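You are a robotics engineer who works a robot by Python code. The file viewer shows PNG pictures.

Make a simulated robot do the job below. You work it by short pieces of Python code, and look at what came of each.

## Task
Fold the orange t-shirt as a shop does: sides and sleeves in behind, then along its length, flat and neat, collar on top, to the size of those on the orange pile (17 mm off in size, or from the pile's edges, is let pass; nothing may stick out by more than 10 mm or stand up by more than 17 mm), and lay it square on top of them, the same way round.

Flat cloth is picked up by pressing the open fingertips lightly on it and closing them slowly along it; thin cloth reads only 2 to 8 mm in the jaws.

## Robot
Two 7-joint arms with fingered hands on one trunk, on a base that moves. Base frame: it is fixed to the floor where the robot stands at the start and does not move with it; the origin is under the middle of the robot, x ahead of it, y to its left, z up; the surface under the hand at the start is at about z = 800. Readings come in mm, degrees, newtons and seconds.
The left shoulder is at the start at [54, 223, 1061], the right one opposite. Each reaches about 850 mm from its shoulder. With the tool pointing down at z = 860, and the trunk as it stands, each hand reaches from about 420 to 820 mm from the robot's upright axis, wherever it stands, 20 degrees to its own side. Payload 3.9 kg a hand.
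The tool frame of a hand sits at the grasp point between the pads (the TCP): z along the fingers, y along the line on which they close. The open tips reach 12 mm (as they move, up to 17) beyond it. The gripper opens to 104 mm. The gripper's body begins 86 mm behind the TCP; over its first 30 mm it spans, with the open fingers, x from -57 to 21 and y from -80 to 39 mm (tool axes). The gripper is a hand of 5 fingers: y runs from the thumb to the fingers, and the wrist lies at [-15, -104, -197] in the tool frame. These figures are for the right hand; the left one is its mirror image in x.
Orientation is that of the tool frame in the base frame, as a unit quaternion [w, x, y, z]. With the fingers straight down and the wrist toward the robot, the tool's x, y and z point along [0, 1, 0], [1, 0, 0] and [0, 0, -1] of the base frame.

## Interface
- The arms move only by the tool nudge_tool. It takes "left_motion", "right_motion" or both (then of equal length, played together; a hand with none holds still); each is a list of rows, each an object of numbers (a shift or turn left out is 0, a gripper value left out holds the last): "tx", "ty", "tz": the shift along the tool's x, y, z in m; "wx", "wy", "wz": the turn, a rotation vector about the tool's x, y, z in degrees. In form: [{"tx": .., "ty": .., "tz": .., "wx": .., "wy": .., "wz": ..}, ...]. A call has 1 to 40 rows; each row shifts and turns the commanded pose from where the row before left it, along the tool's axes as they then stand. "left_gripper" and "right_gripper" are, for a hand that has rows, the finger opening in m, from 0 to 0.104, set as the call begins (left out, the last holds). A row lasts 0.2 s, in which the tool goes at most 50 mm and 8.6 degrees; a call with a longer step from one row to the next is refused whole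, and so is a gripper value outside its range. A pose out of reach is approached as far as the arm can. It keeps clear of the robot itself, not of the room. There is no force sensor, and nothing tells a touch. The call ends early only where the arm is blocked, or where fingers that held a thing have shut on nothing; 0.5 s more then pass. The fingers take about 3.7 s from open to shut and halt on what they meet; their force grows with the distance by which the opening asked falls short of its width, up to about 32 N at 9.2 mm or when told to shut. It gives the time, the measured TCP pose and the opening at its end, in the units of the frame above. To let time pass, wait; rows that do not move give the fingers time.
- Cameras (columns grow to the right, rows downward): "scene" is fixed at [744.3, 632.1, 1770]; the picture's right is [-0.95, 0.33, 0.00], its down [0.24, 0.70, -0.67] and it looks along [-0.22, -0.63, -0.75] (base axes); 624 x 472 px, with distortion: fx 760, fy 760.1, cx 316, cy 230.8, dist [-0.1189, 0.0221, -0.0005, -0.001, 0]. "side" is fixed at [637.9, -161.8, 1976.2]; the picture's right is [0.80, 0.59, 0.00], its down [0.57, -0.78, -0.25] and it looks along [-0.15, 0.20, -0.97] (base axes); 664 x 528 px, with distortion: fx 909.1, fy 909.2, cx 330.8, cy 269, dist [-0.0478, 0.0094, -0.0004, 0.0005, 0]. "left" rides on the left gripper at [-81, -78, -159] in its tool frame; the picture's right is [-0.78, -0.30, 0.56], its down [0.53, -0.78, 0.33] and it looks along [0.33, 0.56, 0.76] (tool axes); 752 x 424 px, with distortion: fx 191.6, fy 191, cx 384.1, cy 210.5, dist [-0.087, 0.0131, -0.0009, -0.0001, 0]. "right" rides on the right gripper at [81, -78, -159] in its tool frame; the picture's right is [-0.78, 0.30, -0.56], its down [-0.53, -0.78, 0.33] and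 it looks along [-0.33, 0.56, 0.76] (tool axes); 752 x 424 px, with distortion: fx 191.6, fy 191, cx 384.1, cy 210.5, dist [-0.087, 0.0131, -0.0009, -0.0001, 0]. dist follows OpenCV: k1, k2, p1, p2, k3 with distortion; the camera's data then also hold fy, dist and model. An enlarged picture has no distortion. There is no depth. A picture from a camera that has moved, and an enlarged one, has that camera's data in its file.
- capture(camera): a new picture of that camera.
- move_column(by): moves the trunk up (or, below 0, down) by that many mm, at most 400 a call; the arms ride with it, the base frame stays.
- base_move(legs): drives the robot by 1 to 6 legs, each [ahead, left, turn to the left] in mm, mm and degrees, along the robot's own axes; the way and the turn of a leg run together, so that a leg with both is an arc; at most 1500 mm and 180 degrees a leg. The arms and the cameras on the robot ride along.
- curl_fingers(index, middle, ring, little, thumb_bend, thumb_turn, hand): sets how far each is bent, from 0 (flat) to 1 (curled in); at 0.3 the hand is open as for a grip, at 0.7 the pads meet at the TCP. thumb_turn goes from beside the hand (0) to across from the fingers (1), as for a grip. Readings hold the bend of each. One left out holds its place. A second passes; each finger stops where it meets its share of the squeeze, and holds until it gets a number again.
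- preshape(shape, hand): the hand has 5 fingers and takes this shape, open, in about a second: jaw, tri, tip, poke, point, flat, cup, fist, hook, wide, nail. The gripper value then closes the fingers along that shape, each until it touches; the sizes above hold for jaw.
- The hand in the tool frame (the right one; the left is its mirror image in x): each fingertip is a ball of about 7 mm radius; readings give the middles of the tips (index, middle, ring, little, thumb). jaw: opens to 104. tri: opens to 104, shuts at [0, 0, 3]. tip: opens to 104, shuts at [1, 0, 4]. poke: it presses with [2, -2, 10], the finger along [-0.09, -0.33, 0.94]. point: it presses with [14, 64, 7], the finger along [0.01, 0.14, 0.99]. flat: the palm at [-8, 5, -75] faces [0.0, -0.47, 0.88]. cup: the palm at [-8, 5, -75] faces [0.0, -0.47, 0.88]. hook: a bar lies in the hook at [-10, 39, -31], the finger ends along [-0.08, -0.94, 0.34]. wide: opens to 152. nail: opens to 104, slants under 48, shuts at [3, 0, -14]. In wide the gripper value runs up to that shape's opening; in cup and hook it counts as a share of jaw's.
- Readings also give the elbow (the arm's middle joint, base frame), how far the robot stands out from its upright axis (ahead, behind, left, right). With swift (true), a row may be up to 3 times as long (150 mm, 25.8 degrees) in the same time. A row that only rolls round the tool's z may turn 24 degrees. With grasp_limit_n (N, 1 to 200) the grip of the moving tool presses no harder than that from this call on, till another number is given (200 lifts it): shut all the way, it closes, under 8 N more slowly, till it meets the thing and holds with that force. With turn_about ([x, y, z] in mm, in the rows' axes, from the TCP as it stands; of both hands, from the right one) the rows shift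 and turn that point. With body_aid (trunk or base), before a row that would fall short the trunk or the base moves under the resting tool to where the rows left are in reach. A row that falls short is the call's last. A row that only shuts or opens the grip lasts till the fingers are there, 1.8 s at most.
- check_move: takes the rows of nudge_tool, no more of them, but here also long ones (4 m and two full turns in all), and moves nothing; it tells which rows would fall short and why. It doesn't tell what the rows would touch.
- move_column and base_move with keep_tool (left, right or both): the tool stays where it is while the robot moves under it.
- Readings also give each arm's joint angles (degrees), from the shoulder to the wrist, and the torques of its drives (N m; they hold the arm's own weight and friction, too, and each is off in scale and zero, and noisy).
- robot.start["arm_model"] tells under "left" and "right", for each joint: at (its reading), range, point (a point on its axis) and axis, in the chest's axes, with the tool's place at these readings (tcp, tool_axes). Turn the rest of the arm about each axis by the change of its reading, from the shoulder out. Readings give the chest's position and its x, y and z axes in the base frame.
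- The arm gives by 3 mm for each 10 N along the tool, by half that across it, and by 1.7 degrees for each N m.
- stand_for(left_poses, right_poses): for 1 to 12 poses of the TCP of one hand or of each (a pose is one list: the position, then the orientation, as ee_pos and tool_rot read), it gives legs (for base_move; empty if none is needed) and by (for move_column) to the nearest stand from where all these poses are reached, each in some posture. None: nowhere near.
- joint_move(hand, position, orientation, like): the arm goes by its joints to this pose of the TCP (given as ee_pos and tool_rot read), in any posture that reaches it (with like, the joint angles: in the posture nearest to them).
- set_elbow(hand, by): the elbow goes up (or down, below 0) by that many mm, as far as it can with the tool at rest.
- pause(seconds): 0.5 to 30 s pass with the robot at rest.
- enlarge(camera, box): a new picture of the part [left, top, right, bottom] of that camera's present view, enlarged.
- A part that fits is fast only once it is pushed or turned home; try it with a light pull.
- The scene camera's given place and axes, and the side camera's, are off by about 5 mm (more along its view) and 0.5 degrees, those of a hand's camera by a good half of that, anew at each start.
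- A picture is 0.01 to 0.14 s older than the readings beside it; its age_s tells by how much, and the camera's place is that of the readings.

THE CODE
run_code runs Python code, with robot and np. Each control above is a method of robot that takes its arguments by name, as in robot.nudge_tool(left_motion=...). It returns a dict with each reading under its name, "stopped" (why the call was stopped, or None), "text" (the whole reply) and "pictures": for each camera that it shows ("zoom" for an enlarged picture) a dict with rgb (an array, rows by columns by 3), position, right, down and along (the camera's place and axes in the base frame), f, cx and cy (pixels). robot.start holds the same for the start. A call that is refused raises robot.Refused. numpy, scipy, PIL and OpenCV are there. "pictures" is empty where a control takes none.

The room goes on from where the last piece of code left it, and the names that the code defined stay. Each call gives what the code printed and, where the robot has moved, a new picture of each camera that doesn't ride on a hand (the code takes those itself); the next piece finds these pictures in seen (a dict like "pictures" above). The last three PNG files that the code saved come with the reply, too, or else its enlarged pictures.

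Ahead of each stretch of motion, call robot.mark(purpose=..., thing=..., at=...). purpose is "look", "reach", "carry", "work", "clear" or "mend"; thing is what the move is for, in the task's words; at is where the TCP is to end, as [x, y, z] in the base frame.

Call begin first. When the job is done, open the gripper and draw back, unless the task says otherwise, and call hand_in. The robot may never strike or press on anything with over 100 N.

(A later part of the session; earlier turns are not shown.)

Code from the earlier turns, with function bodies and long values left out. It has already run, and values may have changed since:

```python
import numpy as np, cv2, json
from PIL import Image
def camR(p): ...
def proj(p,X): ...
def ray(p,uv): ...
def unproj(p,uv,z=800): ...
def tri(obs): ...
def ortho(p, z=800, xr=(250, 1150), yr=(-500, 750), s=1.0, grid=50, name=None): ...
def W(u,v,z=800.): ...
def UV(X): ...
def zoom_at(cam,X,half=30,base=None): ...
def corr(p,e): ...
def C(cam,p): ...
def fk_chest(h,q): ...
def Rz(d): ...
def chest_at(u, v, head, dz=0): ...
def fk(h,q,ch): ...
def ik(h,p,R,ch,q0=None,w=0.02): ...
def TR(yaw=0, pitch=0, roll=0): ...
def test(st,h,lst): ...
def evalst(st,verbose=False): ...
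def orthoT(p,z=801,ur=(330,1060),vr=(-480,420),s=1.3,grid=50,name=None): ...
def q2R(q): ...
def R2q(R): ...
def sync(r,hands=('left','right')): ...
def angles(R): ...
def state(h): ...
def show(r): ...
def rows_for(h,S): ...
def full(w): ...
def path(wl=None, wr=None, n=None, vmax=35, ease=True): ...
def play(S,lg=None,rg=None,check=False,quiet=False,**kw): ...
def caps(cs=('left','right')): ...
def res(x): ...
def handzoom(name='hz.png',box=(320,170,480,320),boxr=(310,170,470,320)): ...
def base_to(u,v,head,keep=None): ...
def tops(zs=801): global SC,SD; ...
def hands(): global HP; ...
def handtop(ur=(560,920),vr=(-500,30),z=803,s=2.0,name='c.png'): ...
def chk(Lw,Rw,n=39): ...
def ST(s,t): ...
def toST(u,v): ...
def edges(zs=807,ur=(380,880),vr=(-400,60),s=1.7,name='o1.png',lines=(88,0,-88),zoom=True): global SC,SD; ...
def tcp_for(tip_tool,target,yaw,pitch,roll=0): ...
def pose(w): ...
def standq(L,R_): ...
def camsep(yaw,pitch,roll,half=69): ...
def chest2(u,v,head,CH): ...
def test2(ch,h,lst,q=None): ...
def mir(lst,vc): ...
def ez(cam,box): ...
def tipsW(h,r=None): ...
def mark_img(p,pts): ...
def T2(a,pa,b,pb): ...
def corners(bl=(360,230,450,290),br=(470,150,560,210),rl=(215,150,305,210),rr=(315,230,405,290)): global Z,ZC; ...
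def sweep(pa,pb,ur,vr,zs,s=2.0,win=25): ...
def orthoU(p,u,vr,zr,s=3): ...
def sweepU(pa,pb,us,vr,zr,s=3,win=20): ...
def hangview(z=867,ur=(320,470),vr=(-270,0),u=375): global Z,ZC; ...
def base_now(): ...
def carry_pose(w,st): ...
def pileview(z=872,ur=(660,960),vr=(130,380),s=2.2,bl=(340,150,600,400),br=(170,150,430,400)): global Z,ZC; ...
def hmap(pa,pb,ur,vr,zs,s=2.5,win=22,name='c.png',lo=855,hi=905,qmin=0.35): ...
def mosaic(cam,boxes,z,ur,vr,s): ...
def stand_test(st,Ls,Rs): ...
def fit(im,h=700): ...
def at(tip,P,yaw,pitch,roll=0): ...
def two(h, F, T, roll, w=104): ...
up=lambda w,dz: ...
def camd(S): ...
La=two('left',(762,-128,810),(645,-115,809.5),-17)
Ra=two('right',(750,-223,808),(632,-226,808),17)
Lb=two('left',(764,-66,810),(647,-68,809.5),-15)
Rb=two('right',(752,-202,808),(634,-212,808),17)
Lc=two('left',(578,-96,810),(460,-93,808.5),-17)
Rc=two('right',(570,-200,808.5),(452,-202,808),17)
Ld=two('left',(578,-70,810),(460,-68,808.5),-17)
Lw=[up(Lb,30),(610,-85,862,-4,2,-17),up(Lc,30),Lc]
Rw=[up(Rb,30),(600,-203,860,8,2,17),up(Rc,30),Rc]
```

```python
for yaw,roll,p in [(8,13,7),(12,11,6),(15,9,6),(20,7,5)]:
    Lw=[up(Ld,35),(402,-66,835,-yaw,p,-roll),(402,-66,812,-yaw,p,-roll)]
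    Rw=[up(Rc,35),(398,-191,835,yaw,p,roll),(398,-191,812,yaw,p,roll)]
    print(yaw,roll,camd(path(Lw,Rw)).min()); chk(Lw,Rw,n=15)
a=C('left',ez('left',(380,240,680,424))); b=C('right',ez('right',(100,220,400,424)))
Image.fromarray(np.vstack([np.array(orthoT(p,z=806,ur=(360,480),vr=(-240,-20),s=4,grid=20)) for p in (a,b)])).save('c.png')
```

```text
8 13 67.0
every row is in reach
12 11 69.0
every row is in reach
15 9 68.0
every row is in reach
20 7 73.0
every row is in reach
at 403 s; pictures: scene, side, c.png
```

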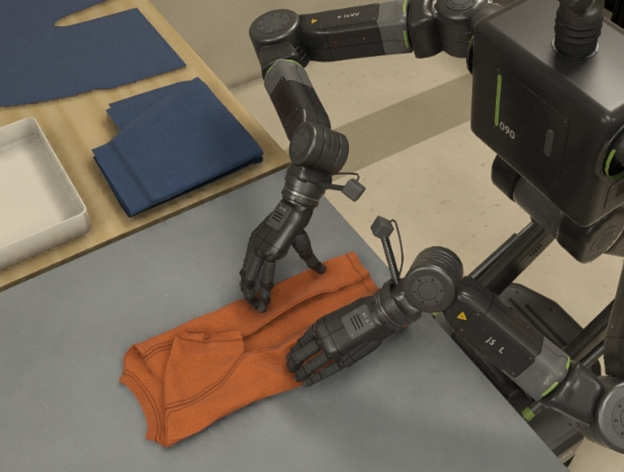

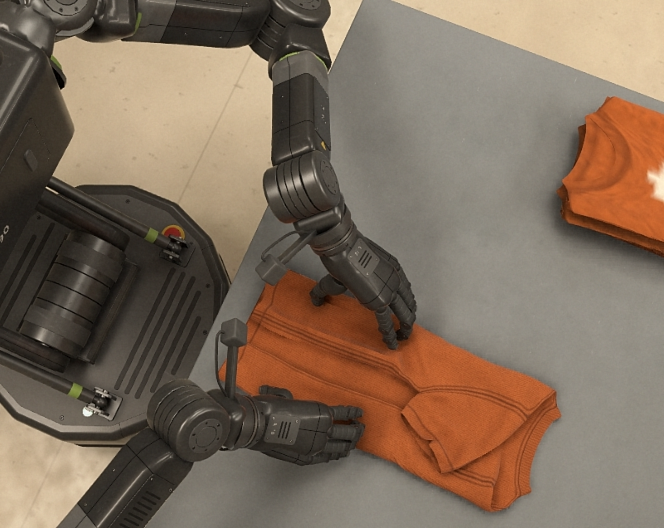

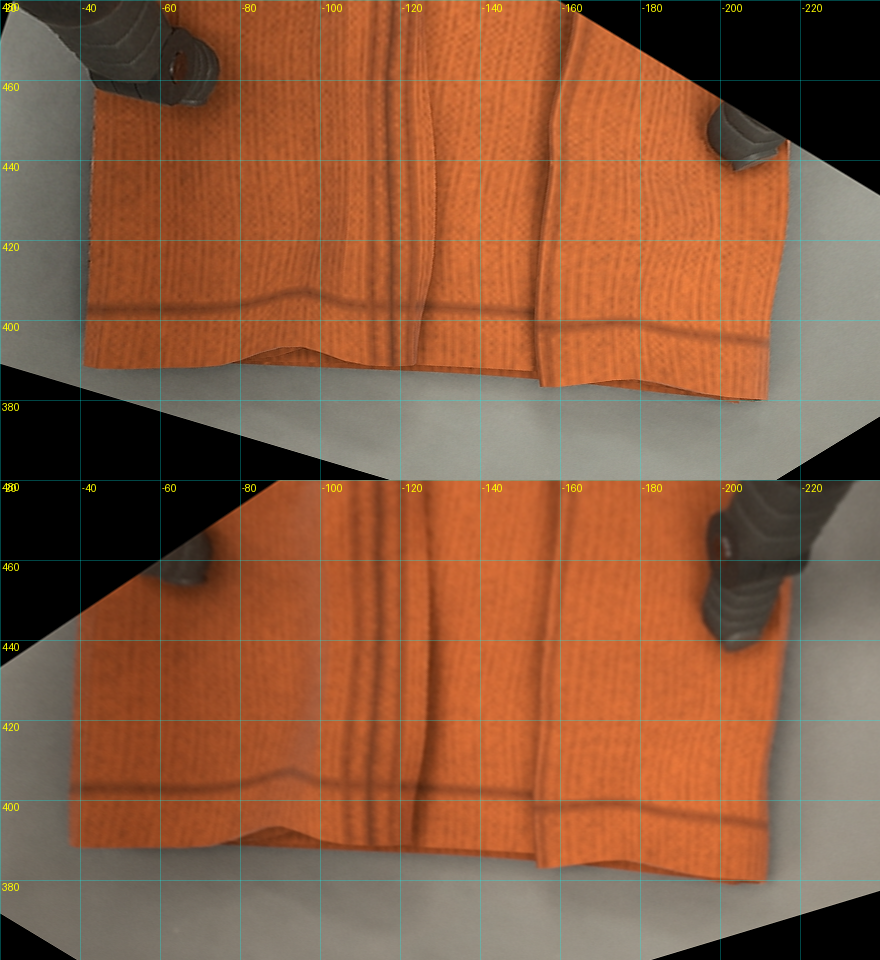

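```python
La=(398.5,-65,812.5,-10.5,7,-12); Ra=(391.5,-188,812.5,5.5,7,12)
Lb=(416,-68,811,-10.5,7,-12); Rb=(409,-186.3,811,5.5,7,12)
Lw=[up(Ld,32),(440,-66,858,-9,5,-14),up(La,22)]
Rw=[up(Rc,32),(432,-191,858,5.5,5,14),up(Ra,22)]
print(camd(path(Lw+[La,Lb],Rw+[Ra,Rb])))
robot.mark(purpose='reach',thing='orange t-shirt hem corners',at=W(*Rb[:3]).tolist())
if chk(Lw+[La,Lb],Rw+[Ra,Rb]):
    S=path(Lw,Rw,n=13); S={h:S[h][2:] for h in S}
    print(np.round(S['left'][:3],1))
    r=play(S,lg=36,rg=36)
    print(UV(tipsW('left'))[[0,1,2,4]]);print(UV(tipsW('right'))[[0,1,2,4]])
    edges(zs=808,ur=(320,860),vr=(-300,30),s=1.9,lines=())
    a=C('left',ez('left',(330,170,570,370))); b=C('right',ez('right',(200,170,440,370)))
    Image.fromarray(np.vstack([np.array(orthoT(p,z=806,ur=(350,470),vr=(-240,-20),s=4,grid=20)) for p in (a,b)])).save('c.png')
```

```text
[79. 79. 79. 74. 68. 60. 59. 57. 54.]
every row is in reach
[[517.6 -73.3 841.4  -5.8   3.  -17. ]
 [516.2 -73.1 848.2  -5.9   3.  -16.9]
 [505.6 -71.9 852.   -6.3   3.3 -16.6]]
t 407.3 stopped None
left uv [398.6 -64.4 833.4] ang [-10.3   6.6 -12.1] dcmd [ 0.1  0.6 -1.1] w 37.0
   q [ 52.3  39.7 -54.8 142.9  29.5 -92.2  69.8] tq [9.09, 1.77, 4.25, 3.45, -0.75, 0.58, 0.13] elb [251.5 284.1 879. ]
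   tips [[-5.6, 25.1, 4.1], [10.5, 25.2, 4.6], [27.7, 25.8, 0.3], [42.6, 28.2, -11.8], [-0.7, -24.9, 2.8]] bend [0.56, 0.56, 0.56, 0.56, 0.55, 1.0]
right uv [ 391.2 -188.9  833.3] ang [ 5.6  6.9 12.1] dcmd [-0.3 -0.9 -1.2] w 37.3
   q [  79.9   40.4  -85.1  143.4 -149.5   89.3  -83.5] tq [7.23, 0.84, 5.25, 1.91, -0.95, -0.29, -0.13] elb [ 309.5 -555.3  978. ]
   tips [[6.0, 24.8, 4.3], [-10.9, 24.9, 4.2], [-28.4, 25.5, -0.5], [-42.7, 28.2, -12.0], [0.9, -25.9, 2.8]] bend [0.56, 0.56, 0.56, 0.56, 0.55, 1.0]
[[422.3 -75.2 833.5]
 [425.7 -59.9 829.6]
 [429.4 -42.5 830.3]
 [374.4 -61.3 828. ]]
[[ 415.4 -179.8  833.4]
 [ 417.5 -196.2  829.9]
 [ 419.8 -214.1  830.9]
 [ 365.8 -189.9  827.7]]
at 407 s; pictures: scene, side, o1.png, c.png
```

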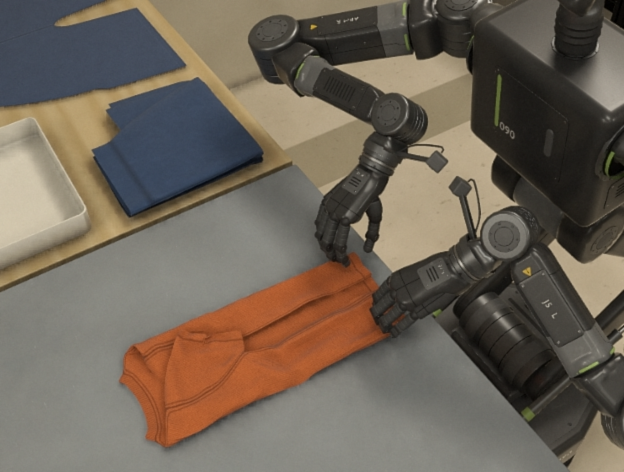

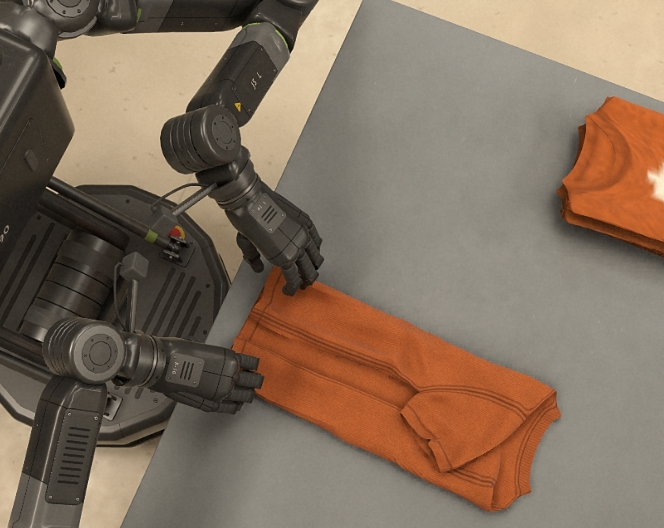

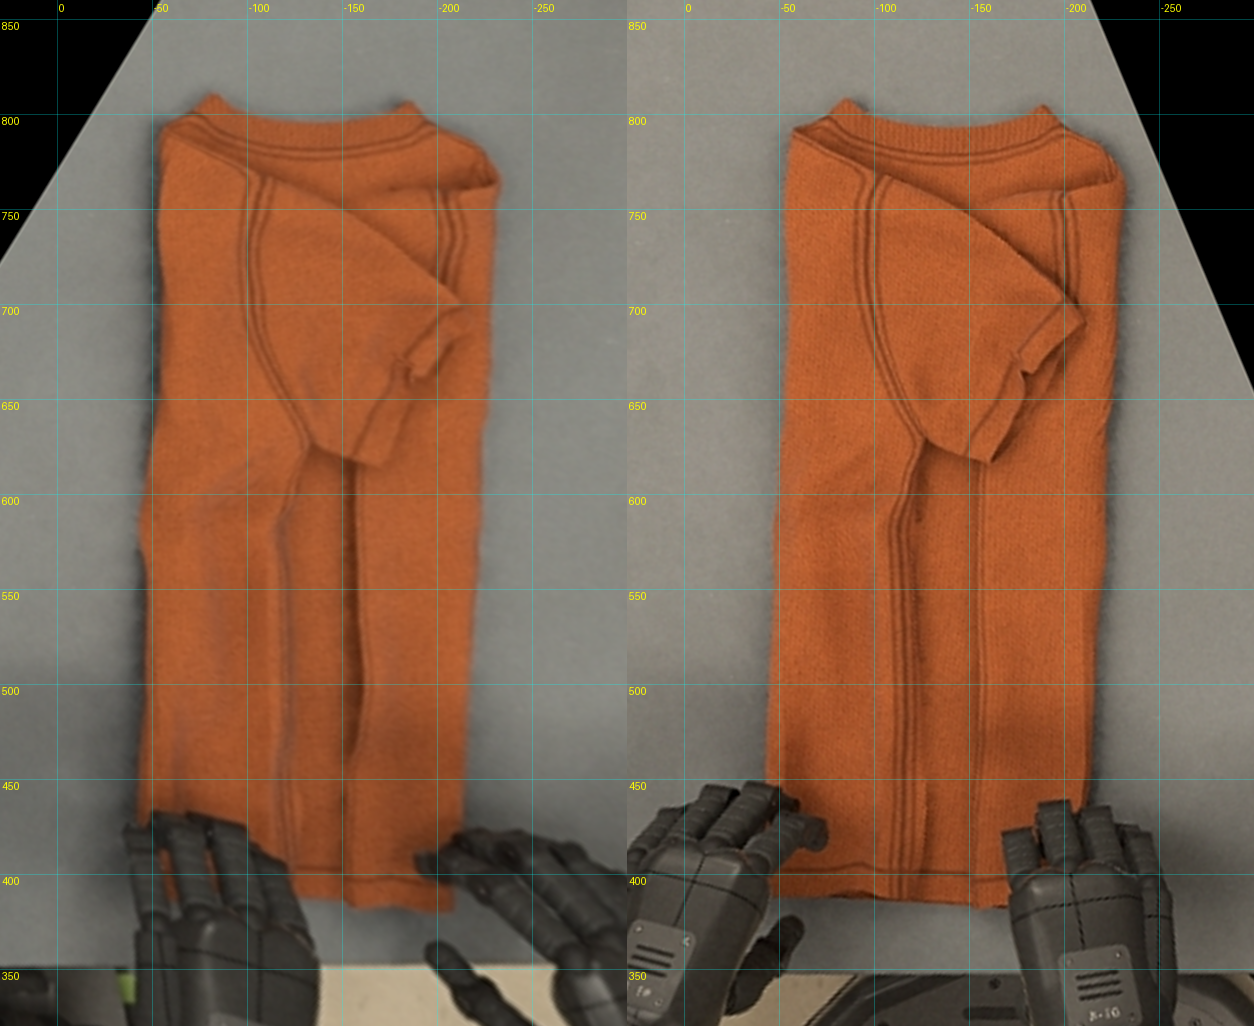

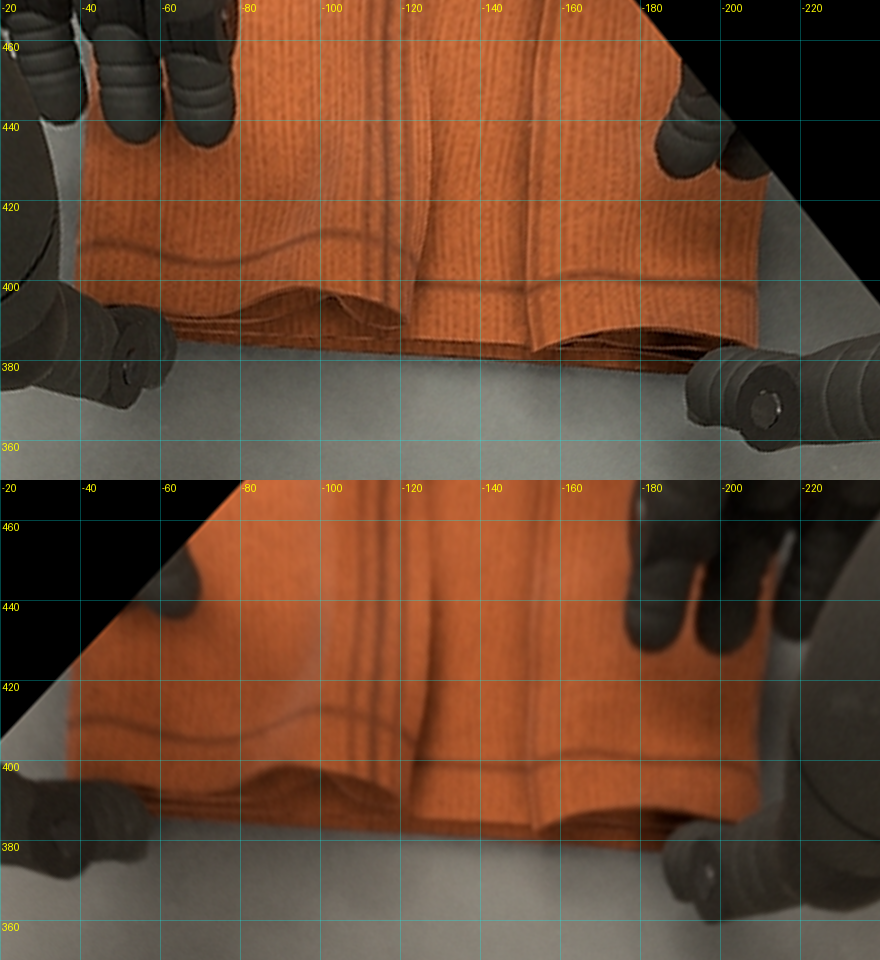

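```python
La=(398.5,-66,812.5,-10.5,7,-12.5); Ra=(391.5,-185,812.5,6,7,13)
Lb=(416,-68.5,811,-11,7,-12.5); Rb=(409,-183.5,811,6.5,7,13)
print(camd(path([La,Lb],[Ra,Rb])))
r=play(path([La],[Ra],n=4),quiet=True)
S=path([Lb],[Rb],n=7,ease=False); S={h:np.vstack([S[h],np.repeat(S[h][-1:],3,0)]) for h in S}
r=play(S,lg=0,rg=0)
robot.mark(purpose='work',thing='orange t-shirt hem half',at=W(745,-200,845).tolist())
r=play(path([(419,-68.5,840,-11,6,-12.5),(428,-68.5,872,-11,5,-12.5)],[(412,-184.5,840,6.5,6,13),(421,-185.5,872,6.5,5,13)],n=7))
a=ez('left',(330,170,570,370)); b=ez('right',(200,170,440,370))
Image.fromarray(np.hstack([fit(a['rgb'],640),fit(b['rgb'],640)])).save('z2.png')
edges(zs=808,ur=(320,860),vr=(-300,30),s=1.9,lines=())
```

```text
[60. 61. 60. 59. 58.]
t 411.1 stopped None
left uv [416.  -67.8 814.9] ang [-10.8   7.5 -12.4] dcmd [0.  0.7 3.9] w 0.0
   q [ 50.1  40.1 -55.9 138.7  26.6 -86.1  67.4] tq [5.64, 2.67, 1.59, 2.24, 0.22, -0.28, 0.03] elb [243.7 285.9 873. ]
   tips [[-5.9, 3.1, 3.4], [9.0, 4.0, 3.1], [28.1, 0.1, 0.5], [41.7, 1.5, -12.2], [-1.5, -10.1, 4.1]] bend [0.7, 0.71, 0.72, 0.72, 0.7, 1.0]
right uv [ 408.4 -184.2  814.2] ang [ 6.6  7.5 13. ] dcmd [-0.6 -0.7  3.2] w 0.0
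   q [  78.5   41.4  -87.7  139.  -153.1   82.5  -85. ] tq [4.56, 1.05, 1.98, 0.87, 0.42, 0.39, -0.25] elb [ 304.1 -560.2  973. ]
   tips [[7.0, 4.3, 5.0], [-11.2, 4.6, 2.5], [-27.7, -1.0, -0.9], [-43.1, 2.5, -11.9], [0.0, -7.9, 2.3]] bend [0.69, 0.71, 0.72, 0.72, 0.7, 1.0]
t 413.5 stopped None
left uv [429.  -68.4 870.7] ang [-11.    5.  -12.5] dcmd [ 1.   0.1 -1.3] w 0.0
   q [ 60.3  36.9 -50.7 137.   40.2 -94.3  67.2] tq [10.24, 1.64, 4.72, 2.4, -0.75, 0.65, 0.06] elb [282.5 271.7 902. ]
   tips [[-9.3, 3.4, 4.2], [11.0, 5.2, 3.8], [28.1, 0.1, 0.5], [41.7, 1.5, -12.2], [1.5, -7.1, 3.0]] bend [0.7, 0.7, 0.72, 0.72, 0.7, 1.0]
right uv [ 420.5 -187.1  870.7] ang [ 6.5  5.  13.2] dcmd [-0.5 -1.6 -1.3] w 0.0
   q [  86.7   41.3  -80.   138.1 -136.6   84.8  -88.2] tq [6.94, 0.53, 5.63, 0.88, -0.97, -0.26, -0.07] elb [ 315.5 -559.8 1010. ]
   tips [[8.1, 3.0, 4.2], [-10.4, 6.7, 4.5], [-26.6, -0.2, -0.3], [-43.1, 2.5, -11.9], [-0.9, -6.8, 3.1]] bend [0.68, 0.7, 0.72, 0.72, 0.7, 1.0]
at 414 s; pictures: scene, side, o1.png
```

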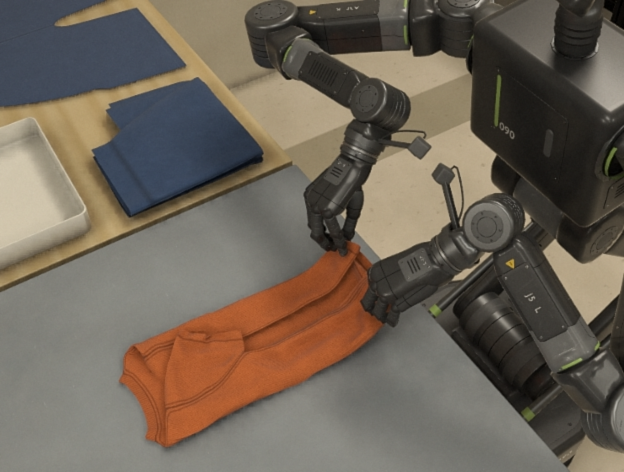

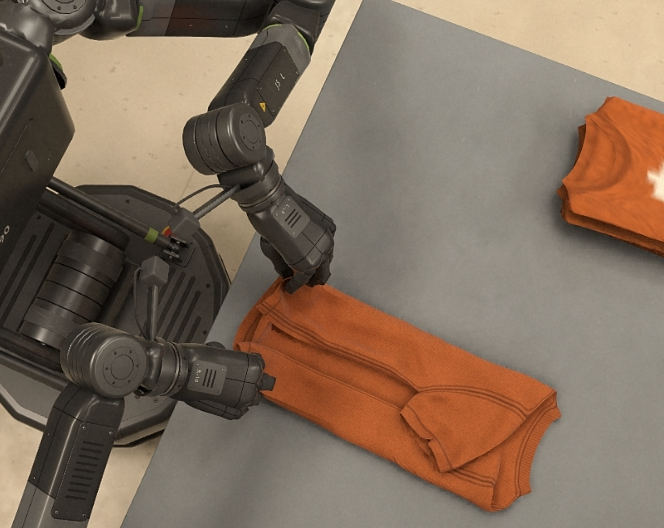

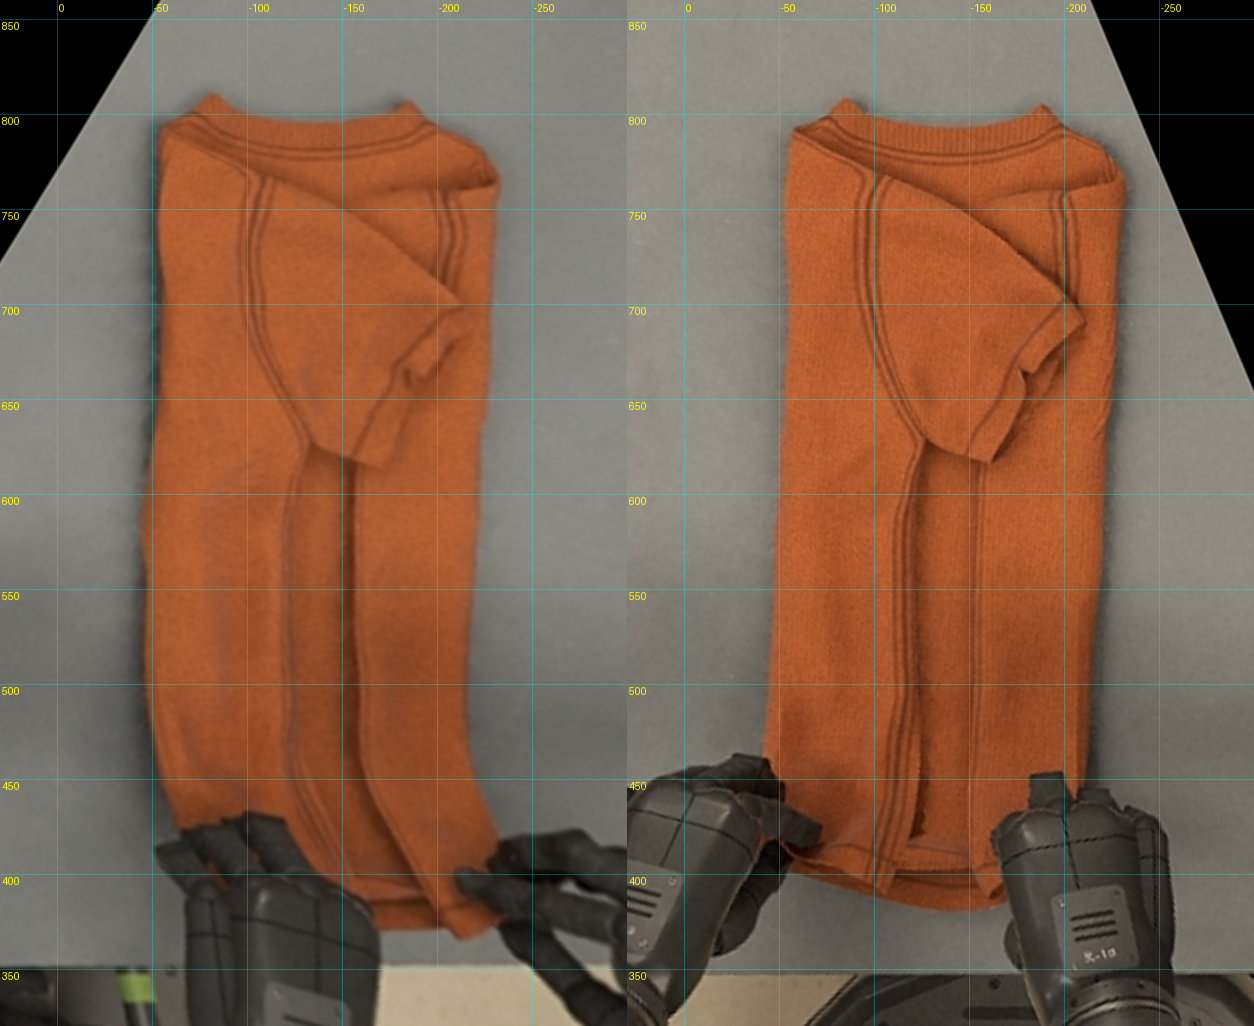

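```python
a=ez('left',(350,170,530,310)); b=ez('right',(240,170,420,310))
Image.fromarray(np.hstack([fit(a['rgb'],640),fit(b['rgb'],640)])).save('z3.png')
```

```text
at 414 s; pictures: none, as the robot has not moved
```

```python
Image.fromarray(np.hstack([fit(a['rgb'],540),fit(b['rgb'],540)])).save('z.png')
```

```text
at 414 s; pictures: z.png
```

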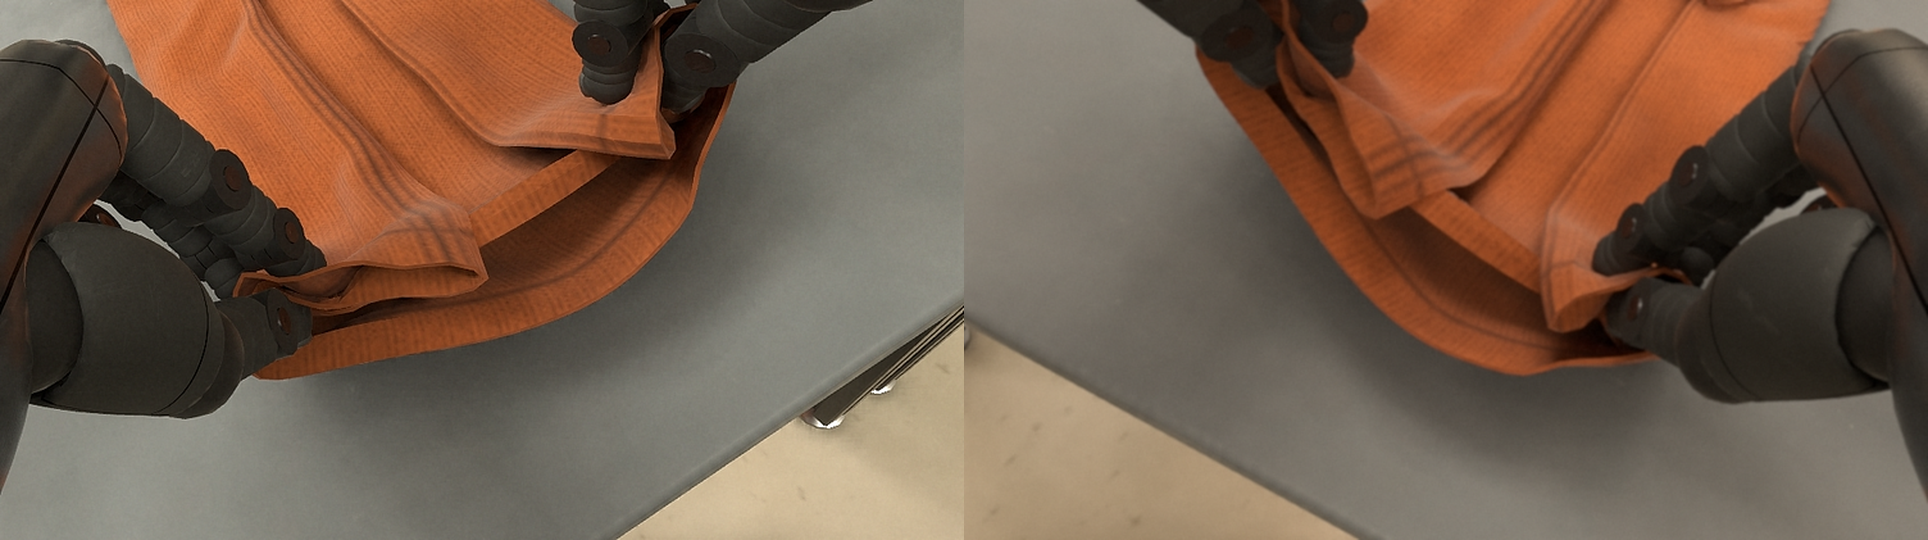

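```python
ax=lambda u:-124-0.0453*(u-384)
def pair(u,z,p,tilt=2.5,half=58,yaw=8.5,roll=12.5,cv=None):
    c=ax(u) if cv is None else cv
    return (u+tilt,c+half,z,-yaw-2.3,p,-roll),(u-tilt,c-half,z,yaw-2.3,p,roll)
P=[pair(452,905,4,3.3),pair(488,938,3,3.1),pair(526,957,2,2.9)]
Lw=[p[0] for p in P]; Rw=[p[1] for p in P]
print(camd(path(Lw,Rw)))
assert chk(Lw,Rw,n=10)
r=play(path(Lw,Rw,vmax=22),quiet=True)
b=base_now(); r=base_to(b[0]+135,b[1]-6,0)
print(base_now())
edges(zs=808,ur=(420,860),vr=(-300,30),s=1.9,lines=())
hands()
```

```text
[58. 56. 54. 54. 53. 53. 53.]
every row is in reach
t 418.5 stopped None
left uv [662.  -80.5 955.5] ang [-10.8   2.1 -12.6] dcmd [0. 0. 0.] w 0.0
   q [ 76.1  28.3 -45.2 112.4  52.7 -96.2  55.3] tq [14.07, 0.49, 5.57, 2.2, -0.58, 0.74, 0.09] elb [473.5 222.8 960. ]
   tips [[-8.7, 2.2, 3.7], [11.0, 5.2, 3.8], [28.1, 0.1, 0.5], [41.7, 1.5, -12.2], [1.5, -7.1, 3.0]] bend [0.7, 0.7, 0.72, 0.72, 0.7, 1.0]
right uv [ 654.6 -197.7  955.8] ang [ 6.   2.  12.4] dcmd [0. 0. 0.] w 0.0
   q [  97.2   36.5  -72.4  114.  -117.7   81.9 -106.5] tq [9.3, 0.31, 6.58, -0.81, -0.85, -0.53, -0.12] elb [ 467.6 -546.2 1059. ]
   tips [[8.1, 3.0, 4.2], [-10.4, 6.7, 4.5], [-26.6, -0.2, -0.3], [-43.1, 2.5, -11.9], [-0.9, -6.8, 3.1]] bend [0.68, 0.7, 0.72, 0.72, 0.7, 1.0]
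base [168.8, -109.5, 12.9] chest [185.1, -102.3, 1066.6] moved {'left': array([133.1,  -8.1,  -1.5,   0. ,   0.1,  -0.1]), 'right': array([131.5,  -9.3,  -1.2,  -0.2,   0. ,  -0.1])}
(np.float64(139.33569852787267), np.float64(-145.15251673928975), -0.29999999999999893)
at 418 s; pictures: scene, side, o1.png, h.png
```

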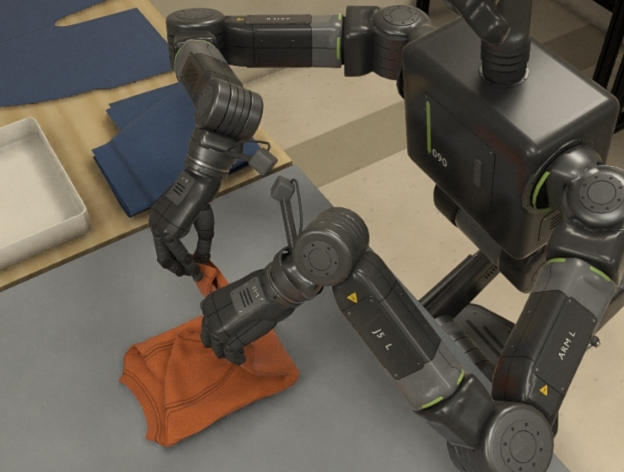

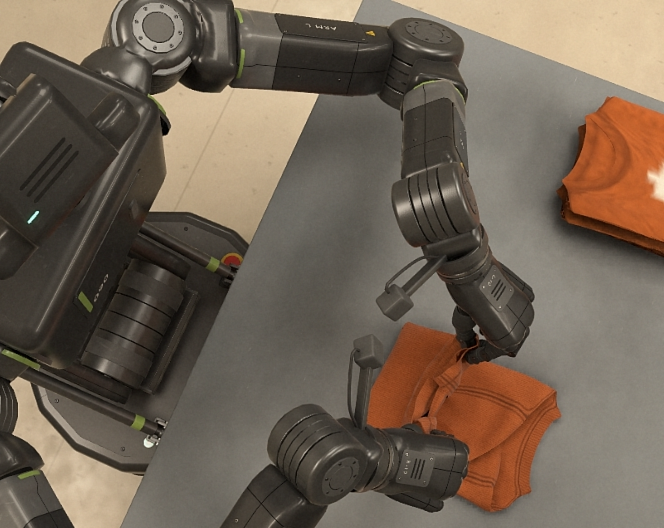

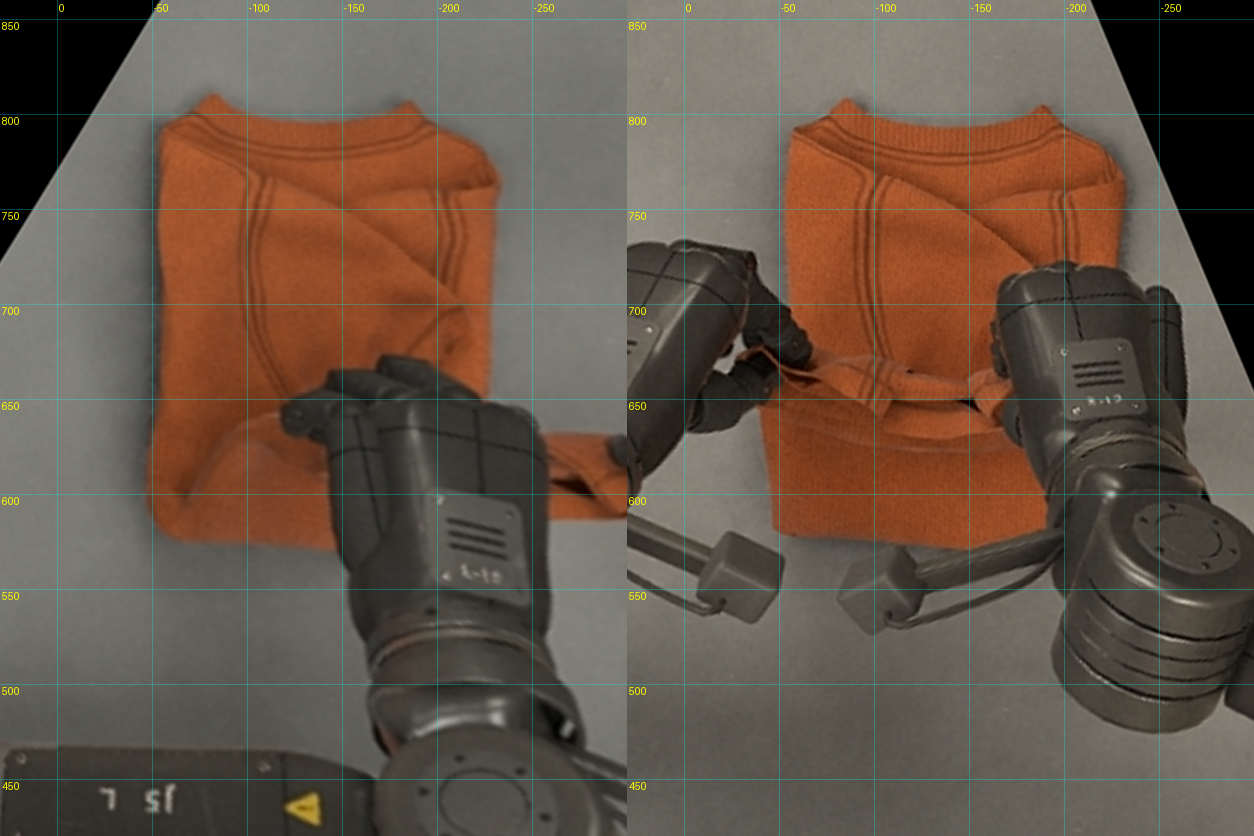

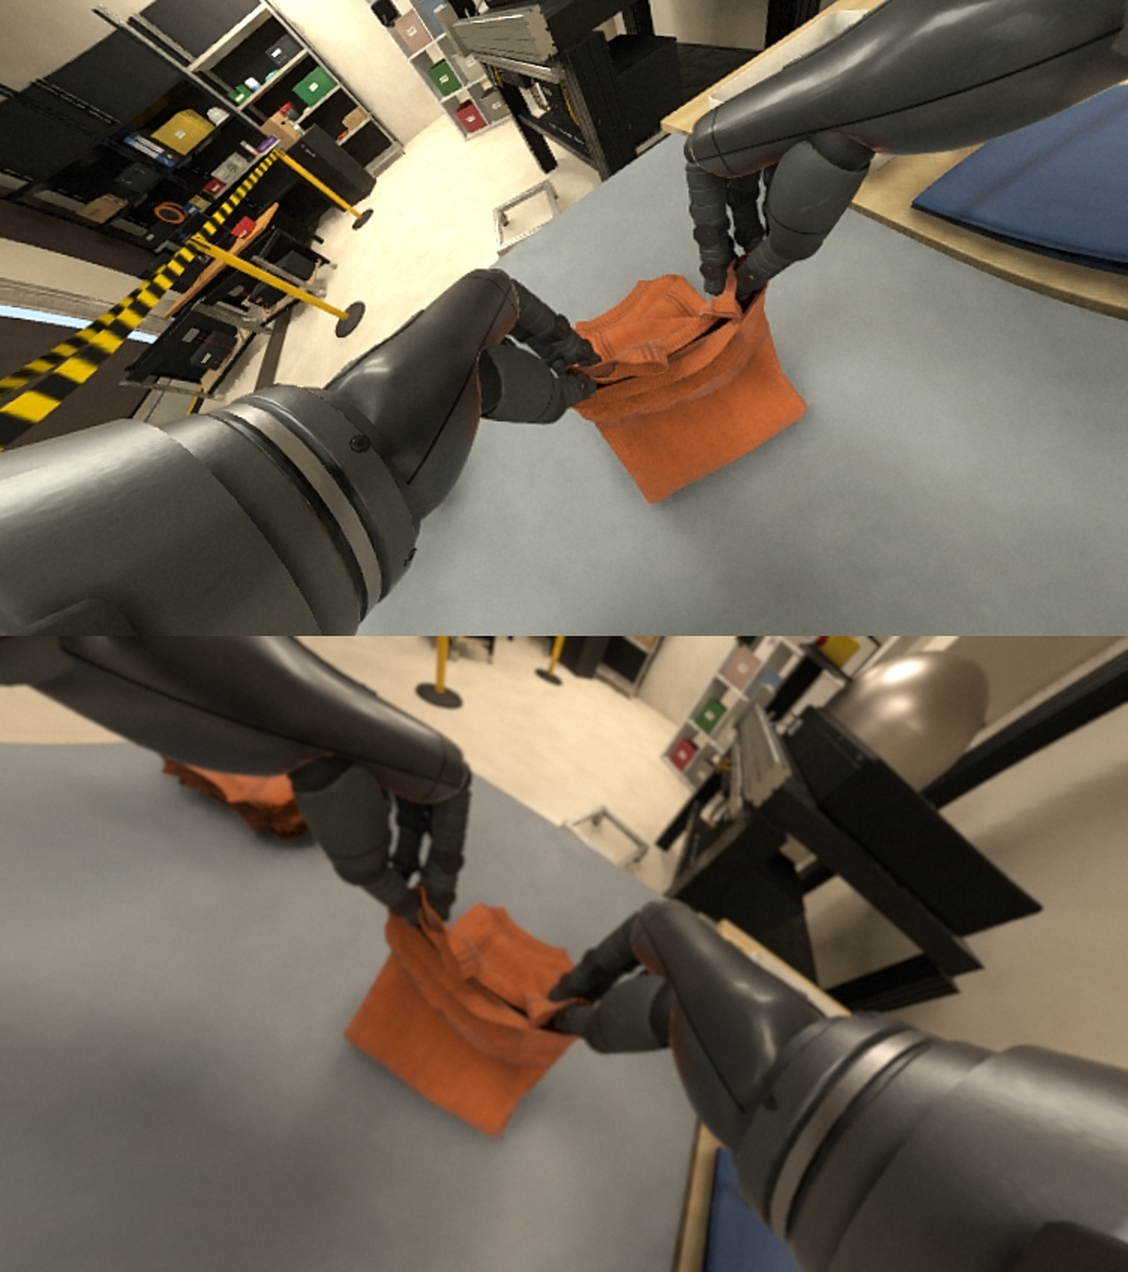

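```python
P=[pair(696,926,-4,2.4,roll=12.5),pair(724,884,-10,2.0,roll=13),pair(735,848,-15,1.8,roll=13.5)]
Lw=[p[0] for p in P]; Rw=[p[1] for p in P]
print(camd(path(Lw,Rw)))
assert chk(Lw,Rw,n=10)
r=play(path(Lw,Rw,vmax=18))
edges(zs=812,ur=(520,860),vr=(-280,0),s=2.8,lines=())
a=ez('left',(350,170,560,330)); b=ez('right',(210,170,420,330))
Image.fromarray(np.hstack([fit(a['rgb'],540),fit(b['rgb'],540)])).save('z.png')
```

```text
[53. 50. 47. 45. 44. 43. 43.]
every row is in reach
t 421.1 stopped None
left uv [736.7 -82.1 848. ] ang [-10.9 -14.9 -13.7] dcmd [-0.1 -0.2  0. ] w 0.0
   q [ 74.4  19.8 -49.6  80.6  55.6 -89.3  40.3] tq [16.05, 0.14, 5.41, 3.98, -0.16, 0.65, 0.08] elb [486.2 176.6 943. ]
   tips [[-8.7, 2.2, 3.7], [11.0, 5.2, 3.8], [28.1, 0.1, 0.5], [41.7, 1.5, -12.2], [1.5, -7.1, 3.0]] bend [0.7, 0.7, 0.72, 0.72, 0.7, 1.0]
right uv [ 733.7 -197.5  847.2] ang [  6.1 -15.2  13.6] dcmd [ 0.5  0.4 -0.8] w 0.0
   q [  89.7   26.2  -76.3   81.8 -108.7   74.9 -125.9] tq [11.14, -0.05, 6.87, 1.56, -0.36, -0.46, -0.04] elb [ 492.3 -493.5 1018. ]
   tips [[8.1, 3.0, 4.2], [-10.4, 6.7, 4.5], [-26.6, -0.2, -0.3], [-43.1, 2.5, -11.9], [-1.0, -6.3, 2.8]] bend [0.68, 0.7, 0.72, 0.72, 0.7, 1.0]
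at 421 s; pictures: scene, side, o1.png, z.png
```

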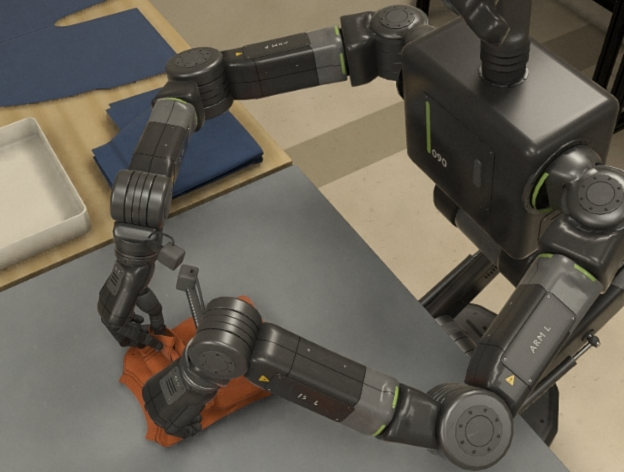

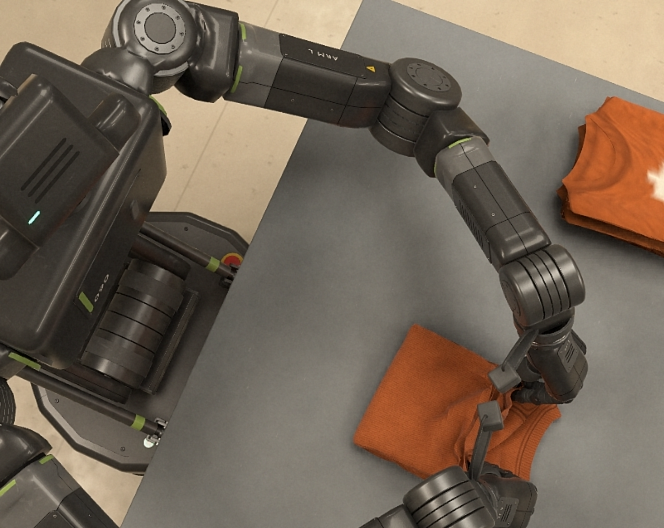

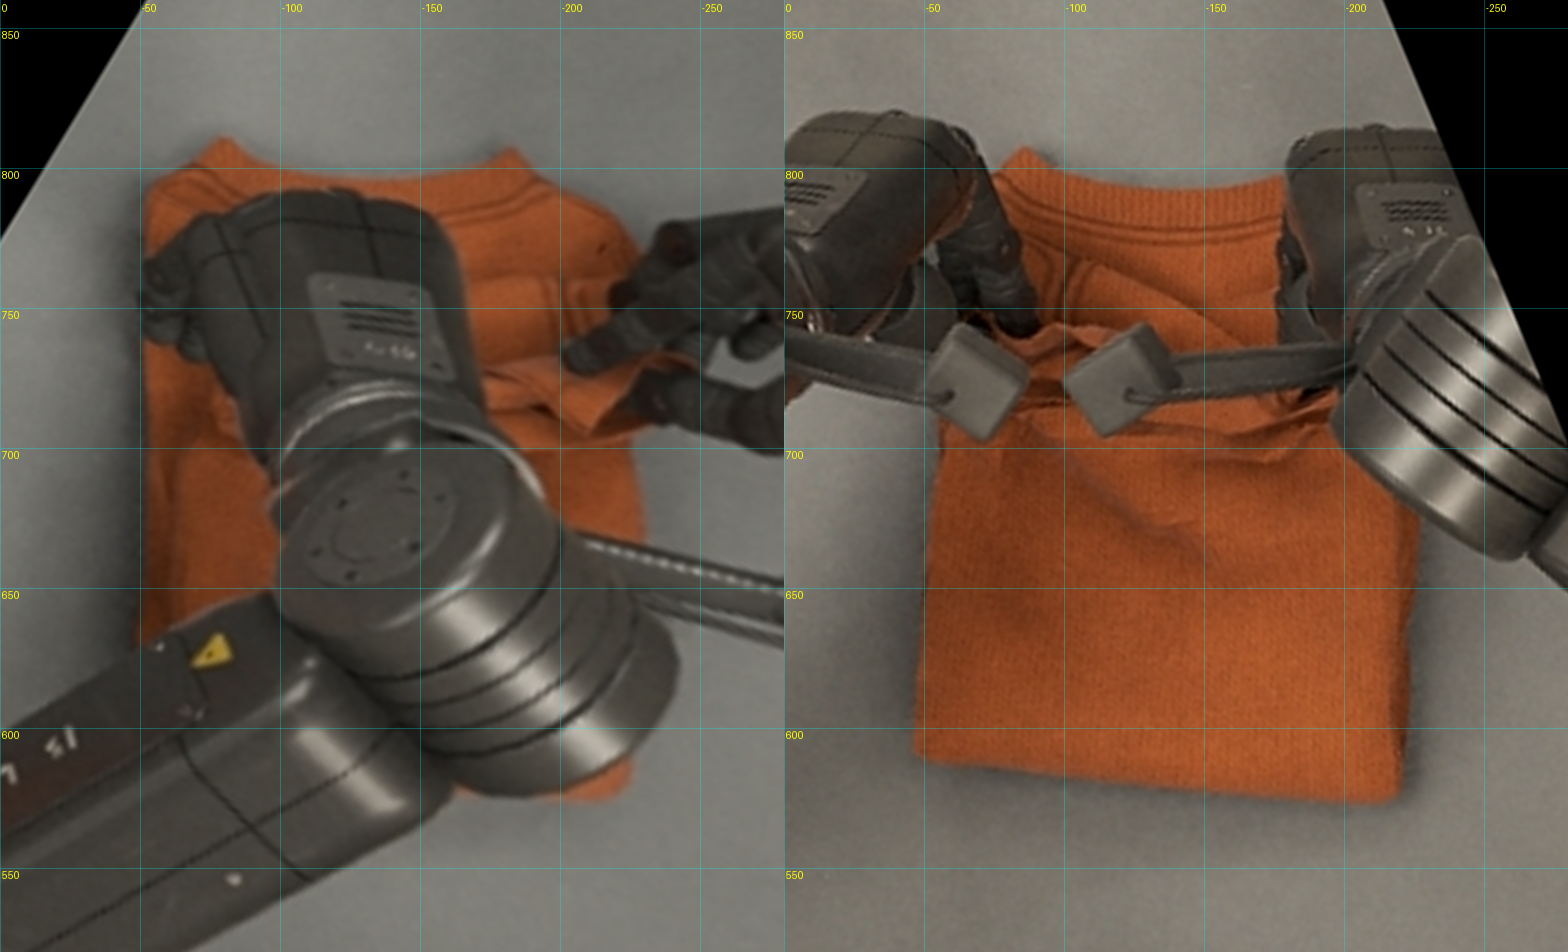

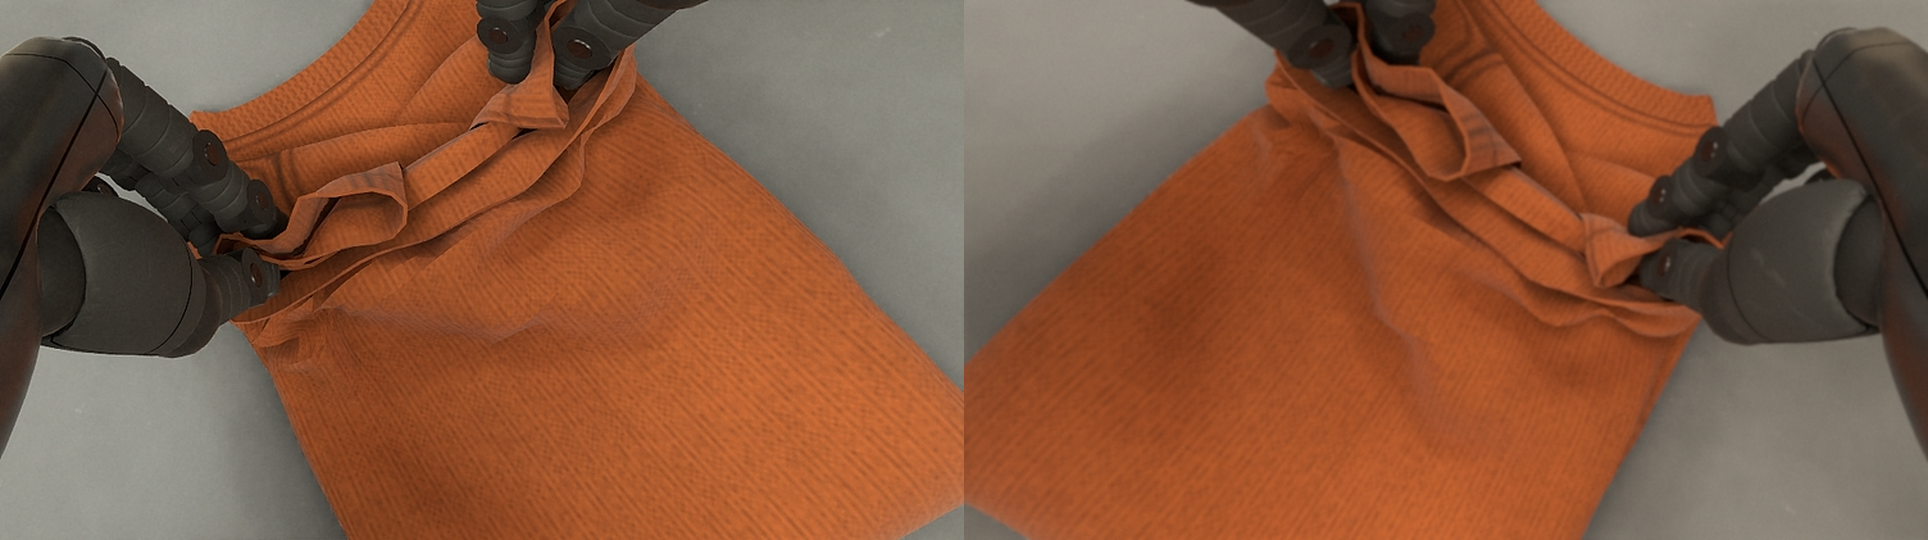

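```python
Lw=[(733,-82,880,-11,-15,-15),(739,-82,880,-11,-18,-16),(746,-82.5,844,-11,-24,-17.5)]
Rw=[(733,-198,880,6,-15,15),(744,-198.5,880,6,-18,16),(751,-199,844,6,-24,17.5)]
print(camd(path(Lw,Rw)))
assert chk(Lw,Rw,n=10)
r=play(path(Lw,Rw,n=9))
edges(zs=812,ur=(520,860),vr=(-280,0),s=2.8,lines=())
a=ez('left',(350,170,560,330)); b=ez('right',(210,170,420,330))
Image.fromarray(np.hstack([fit(a['rgb'],540),fit(b['rgb'],540)])).save('z.png')
```

```text
[44. 48. 54. 58. 59. 59.]
every row is in reach
t 424.0 stopped None
left uv [746.  -82.5 844. ] ang [-11.  -23.8 -17.7] dcmd [-0. -0. -0.] w 0.0
   q [ 77.1  15.5 -47.8  67.2  60.6 -92.4  36.3] tq [17.48, -1.23, 4.37, 4.62, 0.05, 0.33, 0.17] elb [497.9 152.3 956. ]
   tips [[-8.7, 2.2, 3.7], [11.0, 5.2, 3.8], [28.1, 0.1, 0.5], [41.7, 1.5, -12.2], [1.5, -7.1, 3.0]] bend [0.7, 0.7, 0.72, 0.72, 0.7, 1.0]
right uv [ 751.  -199.3  843.4] ang [  6.  -23.8  17.4] dcmd [ 0.  -0.3 -0.6] w 0.0
   q [  89.9   21.2  -74.3   66.9 -100.3   78.1 -133.7] tq [12.28, 0.34, 6.11, 1.8, -0.1, -0.42, -0.05] elb [ 502.6 -467.1 1018. ]
   tips [[8.1, 3.0, 4.2], [-10.4, 6.7, 4.5], [-26.6, -0.2, -0.3], [-43.1, 2.5, -11.9], [-1.0, -6.3, 2.8]] bend [0.68, 0.7, 0.72, 0.72, 0.7, 1.0]
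at 424 s; pictures: scene, side, o1.png, z.png
```

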